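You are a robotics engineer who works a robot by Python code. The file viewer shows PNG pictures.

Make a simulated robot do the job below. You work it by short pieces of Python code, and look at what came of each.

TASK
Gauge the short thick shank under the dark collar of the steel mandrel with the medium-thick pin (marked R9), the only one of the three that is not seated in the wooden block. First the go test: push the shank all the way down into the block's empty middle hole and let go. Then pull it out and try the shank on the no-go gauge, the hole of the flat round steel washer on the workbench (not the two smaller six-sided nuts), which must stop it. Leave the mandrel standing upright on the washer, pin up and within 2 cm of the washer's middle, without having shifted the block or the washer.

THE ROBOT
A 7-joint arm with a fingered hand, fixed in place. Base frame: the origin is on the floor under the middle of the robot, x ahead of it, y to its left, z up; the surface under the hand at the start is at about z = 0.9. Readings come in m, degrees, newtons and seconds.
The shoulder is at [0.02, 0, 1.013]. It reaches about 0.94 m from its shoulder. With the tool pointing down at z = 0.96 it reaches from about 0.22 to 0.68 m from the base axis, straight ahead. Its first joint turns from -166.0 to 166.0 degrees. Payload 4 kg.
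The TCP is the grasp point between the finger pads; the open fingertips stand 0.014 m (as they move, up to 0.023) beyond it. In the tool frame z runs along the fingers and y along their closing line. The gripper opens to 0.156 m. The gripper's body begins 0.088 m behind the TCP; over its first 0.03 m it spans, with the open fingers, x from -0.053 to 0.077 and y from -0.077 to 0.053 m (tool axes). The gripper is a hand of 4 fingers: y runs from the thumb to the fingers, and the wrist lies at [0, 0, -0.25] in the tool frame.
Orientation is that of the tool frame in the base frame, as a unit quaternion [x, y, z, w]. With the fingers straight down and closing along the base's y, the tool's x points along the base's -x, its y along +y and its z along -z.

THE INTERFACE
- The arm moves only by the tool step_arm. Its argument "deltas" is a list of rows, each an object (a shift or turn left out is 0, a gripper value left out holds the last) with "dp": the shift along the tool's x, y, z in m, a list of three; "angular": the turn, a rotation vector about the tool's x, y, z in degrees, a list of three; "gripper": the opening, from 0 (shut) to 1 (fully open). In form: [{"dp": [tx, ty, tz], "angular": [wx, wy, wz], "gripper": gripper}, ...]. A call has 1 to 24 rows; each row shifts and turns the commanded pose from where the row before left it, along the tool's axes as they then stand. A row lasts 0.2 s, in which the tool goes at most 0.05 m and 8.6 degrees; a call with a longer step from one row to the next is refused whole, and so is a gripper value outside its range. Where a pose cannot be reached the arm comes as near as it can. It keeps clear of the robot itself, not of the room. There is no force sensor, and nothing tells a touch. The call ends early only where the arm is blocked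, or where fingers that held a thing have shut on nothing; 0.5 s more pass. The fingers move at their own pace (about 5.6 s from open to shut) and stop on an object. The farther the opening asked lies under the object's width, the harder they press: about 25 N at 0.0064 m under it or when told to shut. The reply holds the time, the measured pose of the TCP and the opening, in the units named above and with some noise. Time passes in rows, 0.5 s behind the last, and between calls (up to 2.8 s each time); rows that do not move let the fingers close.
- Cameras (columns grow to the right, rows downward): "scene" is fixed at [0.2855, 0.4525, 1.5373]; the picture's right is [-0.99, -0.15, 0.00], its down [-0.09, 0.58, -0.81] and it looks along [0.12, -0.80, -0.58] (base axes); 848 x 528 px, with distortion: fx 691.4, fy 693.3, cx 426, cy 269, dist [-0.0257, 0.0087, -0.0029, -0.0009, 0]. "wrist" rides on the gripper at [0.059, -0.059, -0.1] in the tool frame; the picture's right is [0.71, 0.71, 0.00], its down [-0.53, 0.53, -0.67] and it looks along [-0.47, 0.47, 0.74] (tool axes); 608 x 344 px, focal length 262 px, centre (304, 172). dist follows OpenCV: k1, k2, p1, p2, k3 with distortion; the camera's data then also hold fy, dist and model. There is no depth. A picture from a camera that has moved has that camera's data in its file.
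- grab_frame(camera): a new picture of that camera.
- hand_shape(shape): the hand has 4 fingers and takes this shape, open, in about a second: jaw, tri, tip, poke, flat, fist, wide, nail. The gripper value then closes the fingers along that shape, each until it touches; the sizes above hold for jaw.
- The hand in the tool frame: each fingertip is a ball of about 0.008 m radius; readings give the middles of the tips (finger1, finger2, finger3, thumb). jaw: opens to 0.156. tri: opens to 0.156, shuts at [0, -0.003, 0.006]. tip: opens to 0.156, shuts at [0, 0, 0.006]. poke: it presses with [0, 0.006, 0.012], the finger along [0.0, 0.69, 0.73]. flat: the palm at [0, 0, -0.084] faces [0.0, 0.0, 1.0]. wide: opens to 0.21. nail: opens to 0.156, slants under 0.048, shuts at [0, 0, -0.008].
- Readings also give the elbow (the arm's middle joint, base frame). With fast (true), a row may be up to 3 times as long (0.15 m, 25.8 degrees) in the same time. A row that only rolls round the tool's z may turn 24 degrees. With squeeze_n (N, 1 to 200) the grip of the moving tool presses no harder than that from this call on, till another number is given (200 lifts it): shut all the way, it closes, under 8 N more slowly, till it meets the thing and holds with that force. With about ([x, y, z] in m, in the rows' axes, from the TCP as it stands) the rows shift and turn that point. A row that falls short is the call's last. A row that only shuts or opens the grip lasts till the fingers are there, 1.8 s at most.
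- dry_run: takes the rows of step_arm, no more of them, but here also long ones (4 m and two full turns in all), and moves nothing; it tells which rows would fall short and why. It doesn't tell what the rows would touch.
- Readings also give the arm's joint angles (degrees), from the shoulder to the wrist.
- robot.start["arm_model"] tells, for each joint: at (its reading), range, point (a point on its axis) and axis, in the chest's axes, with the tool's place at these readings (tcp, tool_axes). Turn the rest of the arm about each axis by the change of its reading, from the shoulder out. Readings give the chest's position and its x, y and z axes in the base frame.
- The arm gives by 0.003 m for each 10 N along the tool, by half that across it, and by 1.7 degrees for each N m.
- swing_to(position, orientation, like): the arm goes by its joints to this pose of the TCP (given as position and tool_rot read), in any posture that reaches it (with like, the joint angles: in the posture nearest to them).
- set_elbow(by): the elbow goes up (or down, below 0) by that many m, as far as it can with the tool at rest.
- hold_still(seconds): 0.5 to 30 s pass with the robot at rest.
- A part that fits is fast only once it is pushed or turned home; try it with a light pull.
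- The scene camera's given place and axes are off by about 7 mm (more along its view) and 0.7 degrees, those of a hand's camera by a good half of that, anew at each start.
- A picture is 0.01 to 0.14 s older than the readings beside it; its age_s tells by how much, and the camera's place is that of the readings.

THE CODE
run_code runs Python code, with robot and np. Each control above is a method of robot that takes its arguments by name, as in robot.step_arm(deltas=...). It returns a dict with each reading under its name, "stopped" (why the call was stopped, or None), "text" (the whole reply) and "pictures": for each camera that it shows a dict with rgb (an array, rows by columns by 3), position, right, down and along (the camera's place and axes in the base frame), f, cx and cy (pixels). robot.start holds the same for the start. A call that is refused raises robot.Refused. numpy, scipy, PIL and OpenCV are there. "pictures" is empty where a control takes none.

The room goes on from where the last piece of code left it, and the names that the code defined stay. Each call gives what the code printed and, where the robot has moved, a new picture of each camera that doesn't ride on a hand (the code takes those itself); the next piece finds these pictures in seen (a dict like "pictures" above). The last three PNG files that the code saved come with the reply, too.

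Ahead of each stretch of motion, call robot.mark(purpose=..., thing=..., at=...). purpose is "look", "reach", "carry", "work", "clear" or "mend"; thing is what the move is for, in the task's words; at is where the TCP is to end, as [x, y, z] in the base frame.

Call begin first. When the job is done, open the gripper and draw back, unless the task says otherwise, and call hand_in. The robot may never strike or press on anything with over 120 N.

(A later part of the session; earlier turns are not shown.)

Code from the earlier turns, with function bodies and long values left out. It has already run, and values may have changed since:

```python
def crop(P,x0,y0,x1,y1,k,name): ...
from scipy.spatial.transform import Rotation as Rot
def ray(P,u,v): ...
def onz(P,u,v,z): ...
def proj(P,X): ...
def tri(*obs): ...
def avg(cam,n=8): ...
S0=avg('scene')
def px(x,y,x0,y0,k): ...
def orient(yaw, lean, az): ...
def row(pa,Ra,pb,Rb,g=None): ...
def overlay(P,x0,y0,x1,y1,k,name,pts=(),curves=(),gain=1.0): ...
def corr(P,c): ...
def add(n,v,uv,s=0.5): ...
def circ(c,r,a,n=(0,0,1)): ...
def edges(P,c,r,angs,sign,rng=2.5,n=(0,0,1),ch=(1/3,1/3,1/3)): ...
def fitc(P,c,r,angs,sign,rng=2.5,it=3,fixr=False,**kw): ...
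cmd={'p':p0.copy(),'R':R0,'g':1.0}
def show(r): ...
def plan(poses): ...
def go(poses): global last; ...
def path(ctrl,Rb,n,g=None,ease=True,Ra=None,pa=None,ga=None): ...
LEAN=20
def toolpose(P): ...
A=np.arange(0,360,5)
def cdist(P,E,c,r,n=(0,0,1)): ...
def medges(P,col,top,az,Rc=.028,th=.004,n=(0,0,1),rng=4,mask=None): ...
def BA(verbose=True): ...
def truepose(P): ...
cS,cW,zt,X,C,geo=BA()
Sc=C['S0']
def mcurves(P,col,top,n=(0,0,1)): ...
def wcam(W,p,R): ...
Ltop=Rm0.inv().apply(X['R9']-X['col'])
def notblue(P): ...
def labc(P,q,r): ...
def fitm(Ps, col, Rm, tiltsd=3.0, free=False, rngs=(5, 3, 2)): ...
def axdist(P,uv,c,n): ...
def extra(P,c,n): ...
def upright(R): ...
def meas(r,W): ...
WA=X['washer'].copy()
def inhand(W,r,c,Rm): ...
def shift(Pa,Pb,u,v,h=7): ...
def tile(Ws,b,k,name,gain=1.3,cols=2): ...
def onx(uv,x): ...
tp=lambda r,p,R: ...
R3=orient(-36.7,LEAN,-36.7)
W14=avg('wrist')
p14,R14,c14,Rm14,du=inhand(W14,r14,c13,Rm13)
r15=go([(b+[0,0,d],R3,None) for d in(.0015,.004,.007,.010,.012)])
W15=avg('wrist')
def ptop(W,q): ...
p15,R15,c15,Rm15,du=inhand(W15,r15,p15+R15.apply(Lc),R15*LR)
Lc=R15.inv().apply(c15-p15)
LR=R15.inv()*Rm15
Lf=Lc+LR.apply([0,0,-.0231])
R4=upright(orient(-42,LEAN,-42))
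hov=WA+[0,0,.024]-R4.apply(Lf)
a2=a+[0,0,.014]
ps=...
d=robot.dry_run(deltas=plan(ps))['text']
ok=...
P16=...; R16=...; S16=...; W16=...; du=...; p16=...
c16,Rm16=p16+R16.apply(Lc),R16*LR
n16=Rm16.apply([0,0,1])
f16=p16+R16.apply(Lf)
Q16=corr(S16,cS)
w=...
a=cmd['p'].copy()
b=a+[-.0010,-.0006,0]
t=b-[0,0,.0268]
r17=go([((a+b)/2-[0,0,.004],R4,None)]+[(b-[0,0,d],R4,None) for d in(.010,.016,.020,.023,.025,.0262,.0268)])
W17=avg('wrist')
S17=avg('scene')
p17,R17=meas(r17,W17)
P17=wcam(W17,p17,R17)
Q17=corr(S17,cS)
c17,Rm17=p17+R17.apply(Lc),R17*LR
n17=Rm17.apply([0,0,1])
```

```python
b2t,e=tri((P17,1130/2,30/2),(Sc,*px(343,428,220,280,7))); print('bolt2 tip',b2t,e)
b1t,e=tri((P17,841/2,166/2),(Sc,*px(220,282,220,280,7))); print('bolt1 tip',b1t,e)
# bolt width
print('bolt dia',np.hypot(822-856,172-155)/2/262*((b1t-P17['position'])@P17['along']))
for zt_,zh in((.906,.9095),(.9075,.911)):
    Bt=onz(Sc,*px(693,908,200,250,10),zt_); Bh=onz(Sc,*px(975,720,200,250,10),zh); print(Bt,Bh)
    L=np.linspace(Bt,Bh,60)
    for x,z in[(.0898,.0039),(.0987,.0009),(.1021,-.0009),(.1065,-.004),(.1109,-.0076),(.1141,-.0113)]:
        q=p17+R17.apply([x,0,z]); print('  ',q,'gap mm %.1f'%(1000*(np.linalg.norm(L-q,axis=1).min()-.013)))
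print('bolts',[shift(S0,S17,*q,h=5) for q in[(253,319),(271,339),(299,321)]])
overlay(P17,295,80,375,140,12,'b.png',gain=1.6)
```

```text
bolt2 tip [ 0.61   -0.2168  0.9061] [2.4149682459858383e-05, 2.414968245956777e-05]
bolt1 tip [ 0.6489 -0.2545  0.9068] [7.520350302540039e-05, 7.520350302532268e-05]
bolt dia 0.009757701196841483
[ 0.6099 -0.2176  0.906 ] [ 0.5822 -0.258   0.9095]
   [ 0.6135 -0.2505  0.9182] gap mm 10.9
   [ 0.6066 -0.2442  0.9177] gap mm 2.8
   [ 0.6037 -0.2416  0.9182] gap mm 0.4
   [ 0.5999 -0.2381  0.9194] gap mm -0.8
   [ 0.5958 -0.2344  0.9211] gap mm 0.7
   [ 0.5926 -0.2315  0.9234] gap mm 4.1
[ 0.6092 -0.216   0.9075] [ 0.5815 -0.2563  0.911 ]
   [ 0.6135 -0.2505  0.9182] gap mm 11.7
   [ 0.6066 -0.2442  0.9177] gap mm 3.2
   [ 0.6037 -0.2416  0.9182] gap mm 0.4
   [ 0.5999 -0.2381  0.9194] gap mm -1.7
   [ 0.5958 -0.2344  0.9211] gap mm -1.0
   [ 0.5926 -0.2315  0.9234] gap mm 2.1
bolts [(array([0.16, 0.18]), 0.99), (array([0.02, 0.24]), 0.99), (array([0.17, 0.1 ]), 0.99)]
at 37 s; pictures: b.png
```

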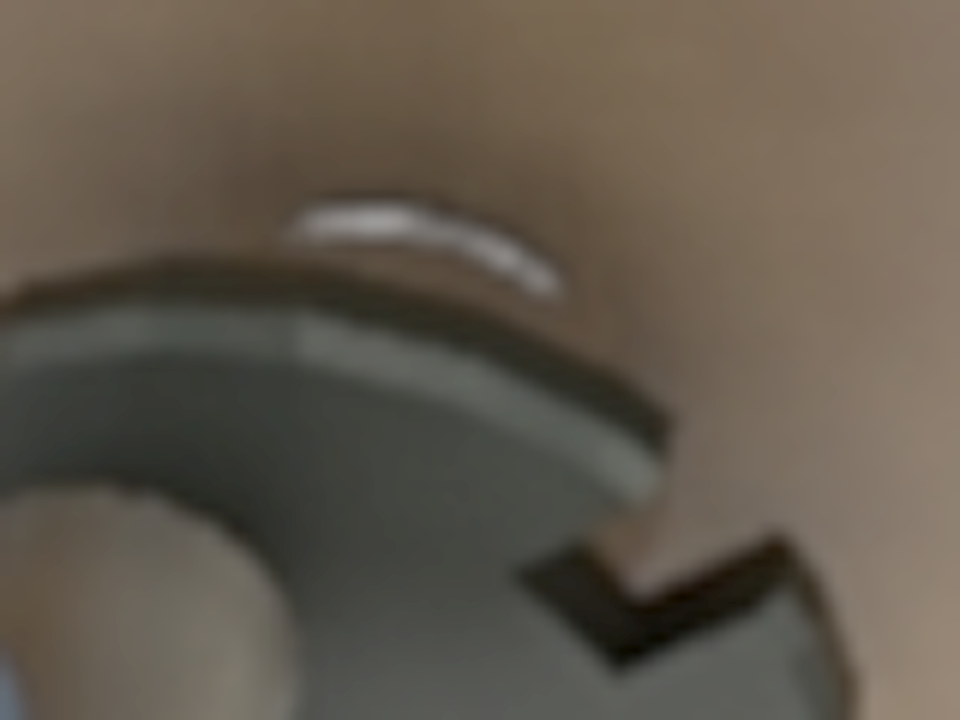

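```python
L2=np.linspace([.6102,-.2165,.906],[.582,-.2575,.910],60); L1=np.linspace([.649,-.2545,.9065],[.613,-.290,.910],60)
Fc=np.array([.6843,-.3008,.9040])   # where the foot shall stand
err=np.array([.0009,-.0006,.0005])
for dy in(-14,-18,-21,-24,-27):
    R=Rot.from_euler('z',dy,degrees=True)*R4; q=Fc-R.apply(Lf)
    gaps=[min(np.linalg.norm(np.r_[L1,L2]-(q+R.apply([x,0,z])),axis=1))-.013 for x,z in[(.0898,.0039),(.0987,.0009),(.1021,-.0009),(.1065,-.004),(.1109,-.0076),(.1141,-.0113)]]
    f3=q+R.apply(np.linspace([-.114,0,-.011],[-.045,0,-.09],20))
    print(dy,'bolt gap %.1f'%(1000*min(gaps)),'spout %.0f'%(1000*np.linalg.norm((f3-[.676,-.391,0])[:,:2],axis=1).min()),[robot.dry_run(deltas=plan([(q+[0,0,h],R,None)]))['text'][:80].replace('\n',' ') for h in(.004,.02)])
```

```text
-14 bolt gap 2.5 spout 45 ['every row is in reach fingertips at the last pose, as now bent (base frame): [[0', 'every row is in reach fingertips at the last pose, as now bent (base frame): [[0']
-18 bolt gap 5.0 spout 40 ['every row is in reach fingertips at the last pose, as now bent (base frame): [[0', 'every row is in reach fingertips at the last pose, as now bent (base frame): [[0']
-21 bolt gap 8.5 spout 36 ['every row is in reach fingertips at the last pose, as now bent (base frame): [[0', 'every row is in reach fingertips at the last pose, as now bent (base frame): [[0']
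-24 bolt gap 12.8 spout 32 ['every row is in reach fingertips at the last pose, as now bent (base frame): [[0', 'every row is in reach fingertips at the last pose, as now bent (base frame): [[0']
-27 bolt gap 17.4 spout 28 ['every row is in reach fingertips at the last pose, as now bent (base frame): [[0', 'every row is in reach fingertips at the last pose, as now bent (base frame): [[0']
at 37 s; pictures: scene
```

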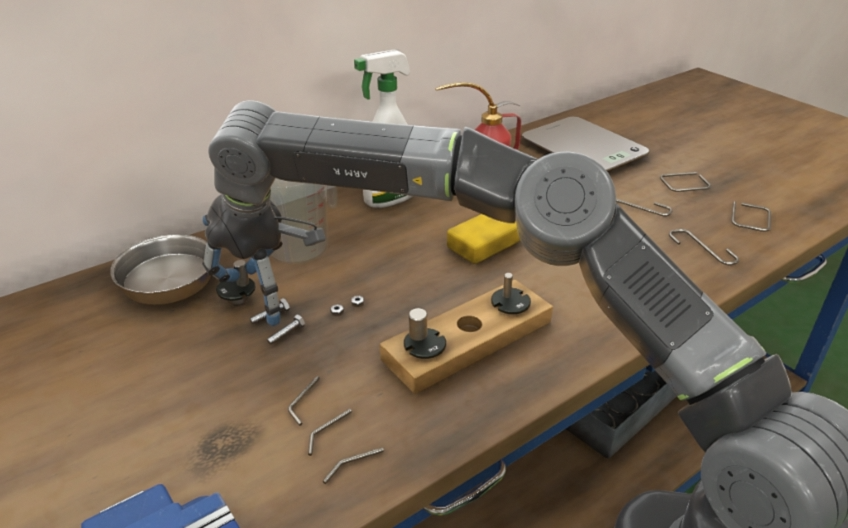

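```python
f0=cmd['p']+R4.apply(Lf); f1=np.array([.6838,-.3005,0])
ps=[]
for s,z in[(0,.904),(0,.9075),(.12,.9085),(.36,.9085),(.64,.9085),(.88,.9085),(1,.9075),(1,.9055),(1,.9038),(1,.9025)]:
    R=Rot.from_euler('z',-22*s,degrees=True)*R4; f=f0+(f1-f0)*s; f[2]=z; ps.append((f-R.apply(Lf),R,None))
R5=ps[-1][1]
d=robot.dry_run(deltas=plan(ps))['text']; print(d)
assert d.startswith('every')
robot.mark(purpose='carry',thing='the R9 mandrel, onto the washer',at=ps[-1][0].tolist())
r18=go(ps)
W18=avg('wrist'); S18=avg('scene'); p18,R18=meas(r18,W18); P18=wcam(W18,p18,R18); Q18=corr(S18,cS)
c18,Rm18=p18+R18.apply(Lc),R18*LR; n18=Rm18.apply([0,0,1]); print('foot',1000*(p18+R18.apply(Lf)),np.degrees(n18[:2]))
print('in hand shift',[shift(W16,W18,*q,h=h) for q,h in[((339,159),7),((346,131),5)]])
print('gap',[round(1000*(min(np.linalg.norm(np.r_[L1,L2]-(p18+R18.apply([x,0,z])),axis=1))-.013),1) for x,z in[(.0898,.0039),(.1021,-.0009),(.1065,-.004),(.1141,-.0113)]])
overlay(P18,0,0,608,344,2,'b.png',gain=1.4)
overlay(Q18,200,250,310,350,10,'a.png',curves=mcurves(Q18,c18,c18+Rm18.apply(Ltop),n18)[:2]+[proj(Q18,circ(WA,.012,A))],gain=1.5)
```

```text
every row is in reach
fingertips at the last pose, as now bent (base frame): [[0.635, -0.227, 0.918], [0.682, -0.297, 0.952], [0.712, -0.386, 0.991], [0.66, -0.308, 0.951]]
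{'time': 39.6, 'stopped': None, 'position': [0.6707, -0.301, 0.9569], 'tool_rot': [0.52, 0.834, -0.098, 0.158], 'width': 0.021, 'fingertips': [[0.0898, -0.0007, 0.0039], [0.0004, 0.0127, 0.0034], [-0.1011, 0.0004, -0.0008], [0.0009, -0.0134, 0.0032]], 'joint angles': [-141.6, -61.6, -123.5, 41.3, 114.3, -81.1, 150.0]}
err mm [-0.2043  0.2294  3.1947] deg [-0.0831 -0.076   0.1218]
foot [ 684.0979 -299.8412  904.5267] [-0.0317  0.0796]
in hand shift [(array([-0.26,  0.09]), 0.99), (array([-0.31,  0.36]), 0.99)]
gap [np.float64(17.0), np.float64(10.3), np.float64(10.1), np.float64(14.0)]
at 40 s; pictures: scene, b.png, a.png
```

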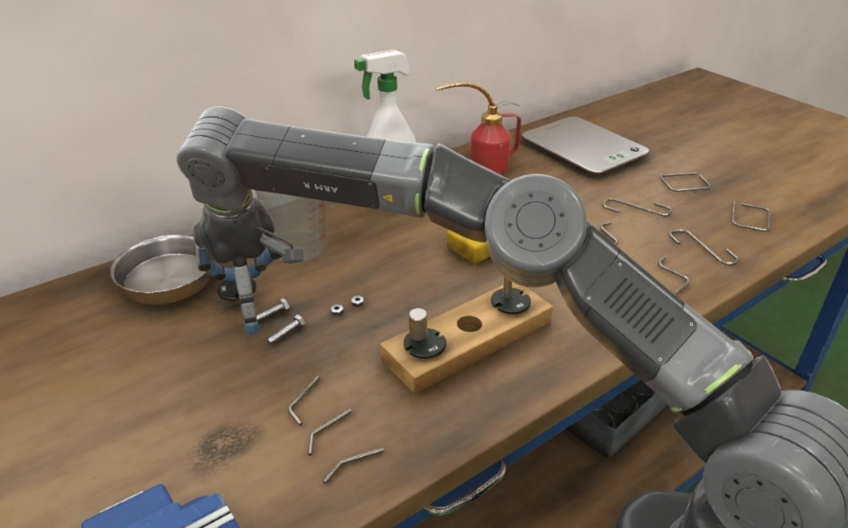

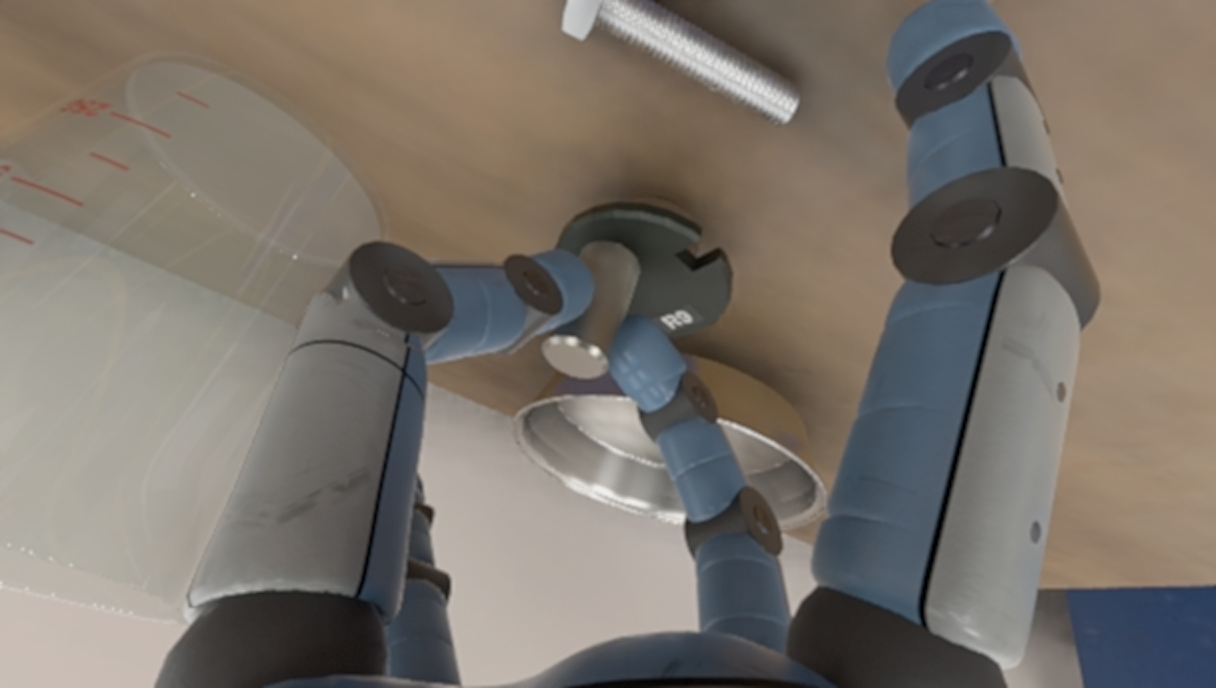

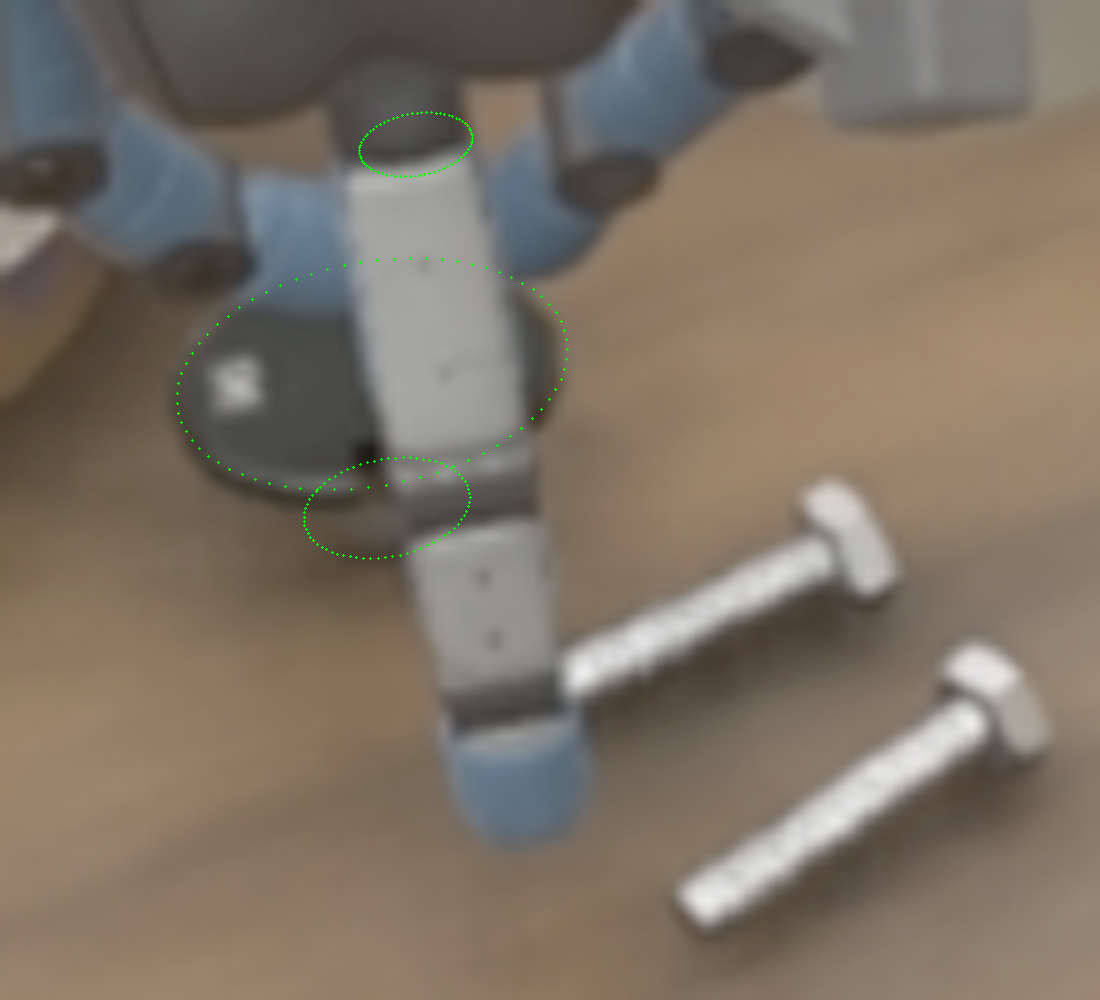

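```python
u5=np.cross(R5.apply([0,1,0]),[0,0,1]); out=cmd['p']-.085*u5+[-.03,0,.12]
robot.mark(purpose='clear',thing='the R9 mandrel',at=out.tolist())
r19=go([(cmd['p']+[0,0,.001],R5,.17),(cmd['p']+[0,0,.001],R5,.33)])
W19=avg('wrist'); S19=avg('scene')
ft=np.array(r19['fingertips'])
overlay(W19,0,0,608,344,2,'b.png',gain=1.4)
if ft[1,1]>.024 and ft[3,1]<-.024:
    ps=path([cmd['p']-.02*u5+[0,0,.045],out],R5,9,g=.6)
    d=robot.dry_run(deltas=plan(ps))['text']; print(d)
    if d.startswith('every'):
        r20=go(ps); W20=avg('wrist'); S20=avg('scene')
        overlay(W20,0,0,608,344,2,'c.png',gain=1.4)
        overlay(corr(S20,cS),200,250,310,350,10,'a.png',gain=1.5)
```

```text
{'time': 41.4, 'stopped': None, 'position': [0.6708, -0.3015, 0.9567], 'tool_rot': [0.52, 0.834, -0.098, 0.158], 'width': 0.0518, 'fingertips': [[0.114, 0.0003, -0.0116], [0.0004, 0.0323, 0.0061], [-0.1147, 0.0003, -0.0107], [0.0001, -0.0347, 0.0063]], 'joint angles': [-141.6, -61.7, -123.5, 41.2, 114.2, -81.1, 149.9]}
err mm [-0.1043 -0.2706  1.9947] deg [-0.0831 -0.076   0.1218]
every row is in reach
fingertips at the last pose, as now bent (base frame): [[0.555, -0.125, 1.043], [0.634, -0.212, 1.069], [0.648, -0.316, 1.126], [0.574, -0.241, 1.069]]
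{'time': 43.7, 'stopped': None, 'position': [0.6038, -0.2229, 1.0728], 'tool_rot': [0.519, 0.834, -0.098, 0.159], 'width': 0.093, 'fingertips': [[0.114, 0.0003, -0.0116], [-0.0002, 0.0547, 0.0058], [-0.1147, 0.0003, -0.0107], [0.0002, -0.0538, 0.0058]], 'joint angles': [-131.9, -44.1, -113.0, 60.9, 119.8, -88.7, 158.9]}
err mm [ 0.1575  1.932  -0.9053] deg [-0.1608 -0.1603  0.2286]
at 44 s; pictures: scene, b.png, c.png, a.png
```

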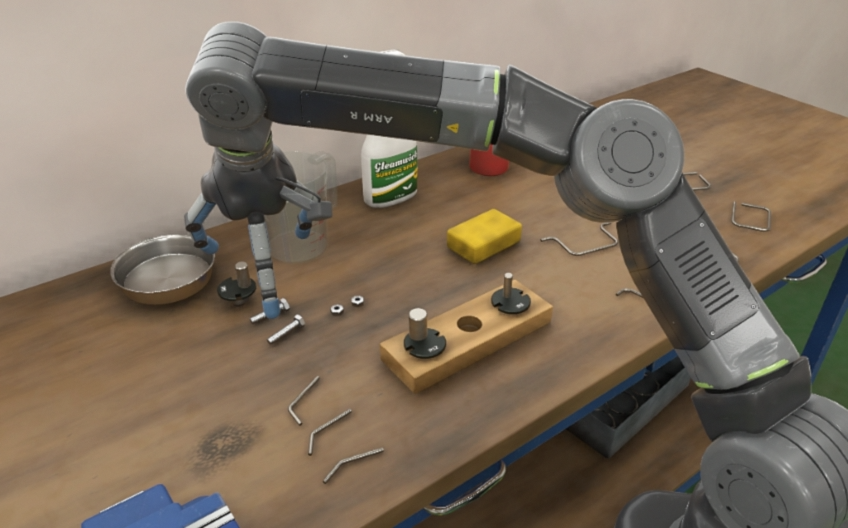

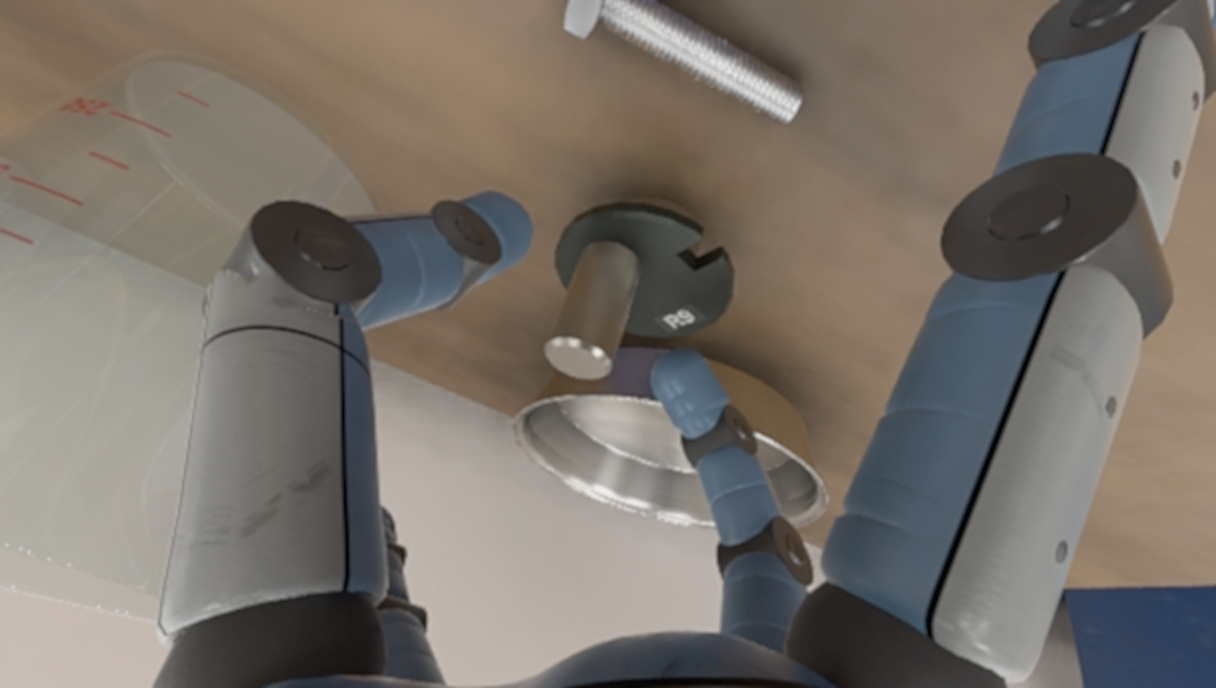

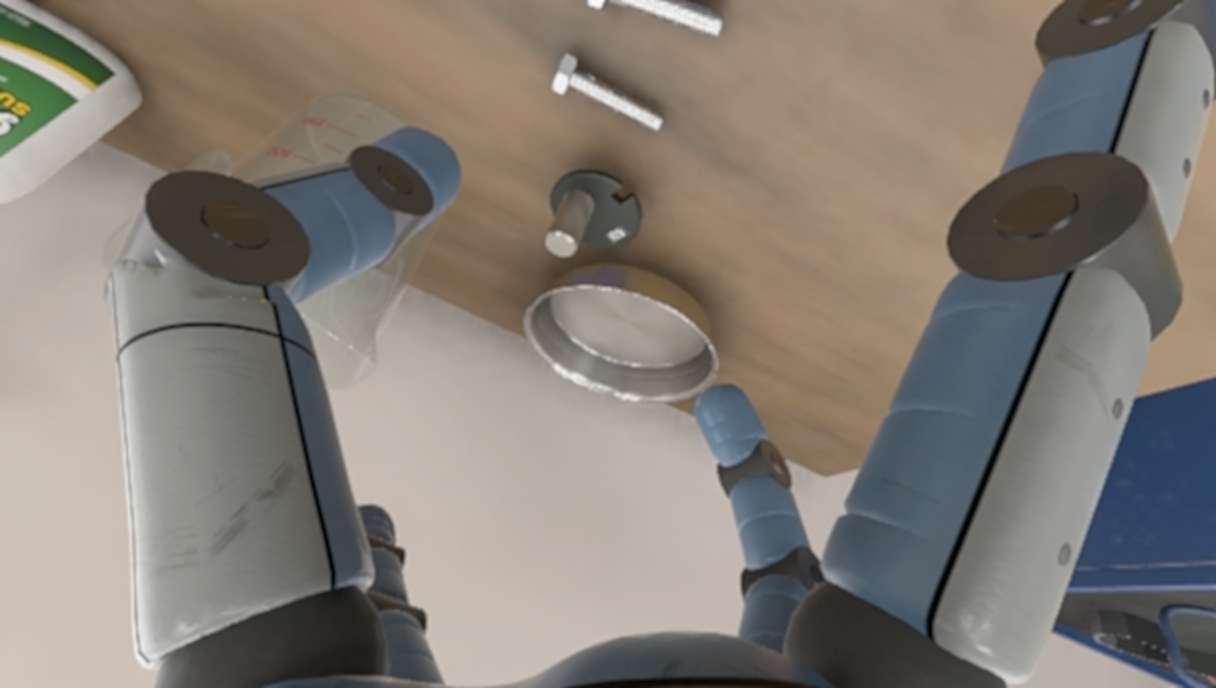

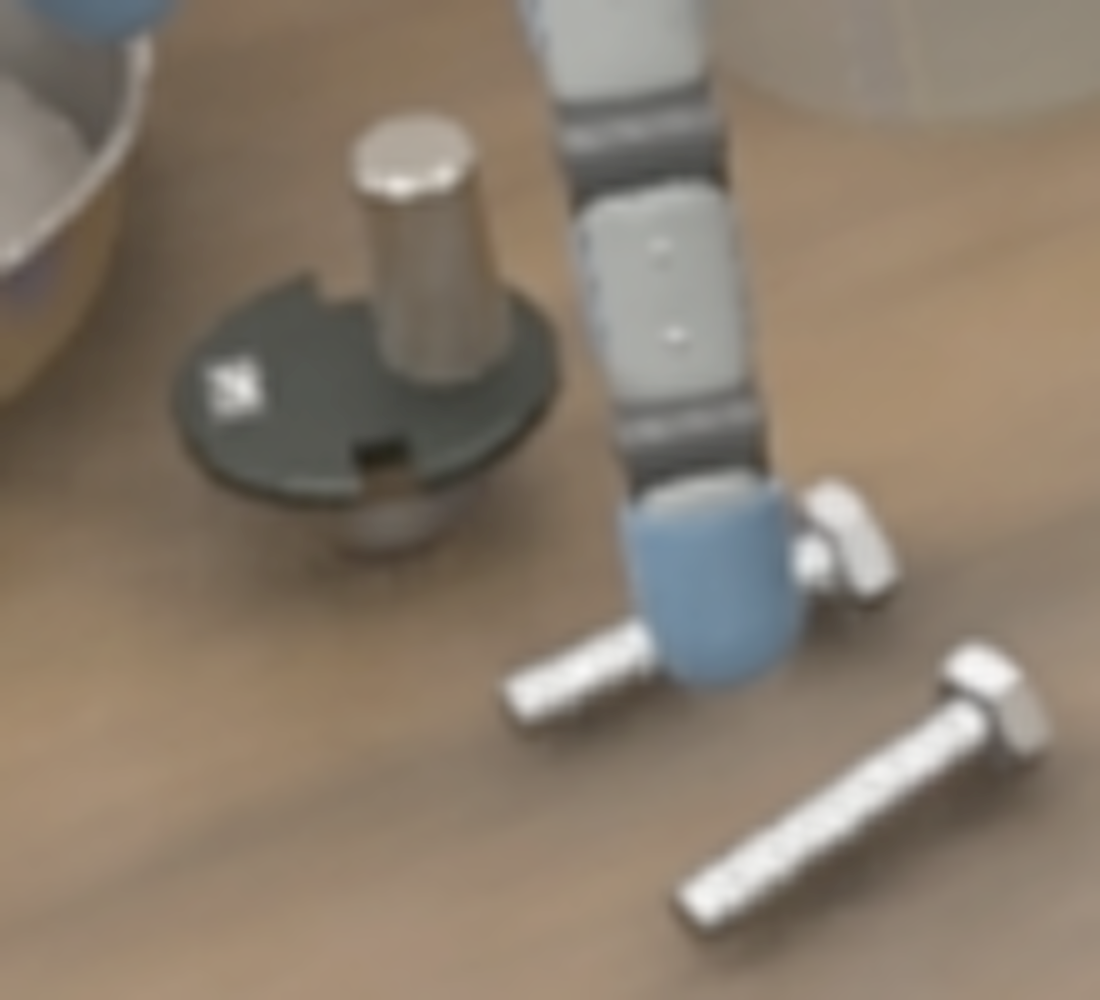

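```python
p20,R20=meas(r20,W20); P20=wcam(W20,p20,R20); Q20=corr(S20,cS)
c20,Rm20=fitm([P20,Q20],c18,Rm18,free=True,rngs=(3,2,2))
p19,R19=meas(r19,W19); c19,Rm19=fitm([wcam(W19,p19,R19),Q20],c18,Rm18,free=True,rngs=(3,2,2))
print('washer at start',WA*1000,'distance mm',1000*np.hypot(*(c20+Rm20.apply([0,0,-.0231])-WA)[:2]))
for n,q in dict(blk1=(381,345),blk2=(415,385),blk3=(550,308),R6=(508,277),R12=(418,315),b1=(253,319),b2=(271,339),b2h=(299,321),nut=(337,309),nut2=(357,300),bowl=(114,275),jug=(325,160),sponge=(452,250),wire=(290,409)).items(): print(n,shift(S0,S20,*q,h=5))
```

```text
col [ 684.832  -300.2968  926.6997] n(deg) [-0.3016 -0.0596] az -151.8 foot [ 684.9535 -300.2727  903.6   ] shift [ 1.0024 -0.5567 -0.5944] sd [0.48   0.385  0.6188] [0.3088 0.2201 1.2681] rms 0.59 209
col [ 684.3133 -300.5943  927.775 ] n(deg) [-0.16    0.2705] az -152.1 foot [ 684.3778 -300.7034  904.6754] shift [ 1.3465 -0.0864 -1.4155] sd [0.1572 0.0999 0.1499] [0.2267 0.1764 0.8202] rms 0.7 202
washer at start [ 686.0347 -299.4763  902.5442] distance mm 1.3428053527518822
blk1 (array([ 0.05, -0.16]), 0.99)
blk2 (array([-0.05, -0.21]), 1.0)
blk3 (array([0.07, 0.07]), 1.0)
R6 (array([-0.05,  0.09]), 1.0)
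R12 (array([ 0.05, -0.14]), 1.0)
b1 (array([0.08, 0.11]), 0.99)
b2 (array([-0., -0.]), 1.0)
b2h (array([0.04, 0.02]), 1.0)
nut (array([ 0.03, -0.01]), 1.0)
nut2 (array([ 0.  , -0.02]), 1.0)
bowl (array([0.  , 0.05]), 1.0)
jug (array([-0.08,  0.01]), 0.99)
sponge (array([0.23, 0.1 ]), 0.99)
wire (array([-0.  ,  0.07]), 1.0)
at 44 s; pictures: none, as the robot has not moved
```

Request:
hand_in()

```text
Handed in.
```

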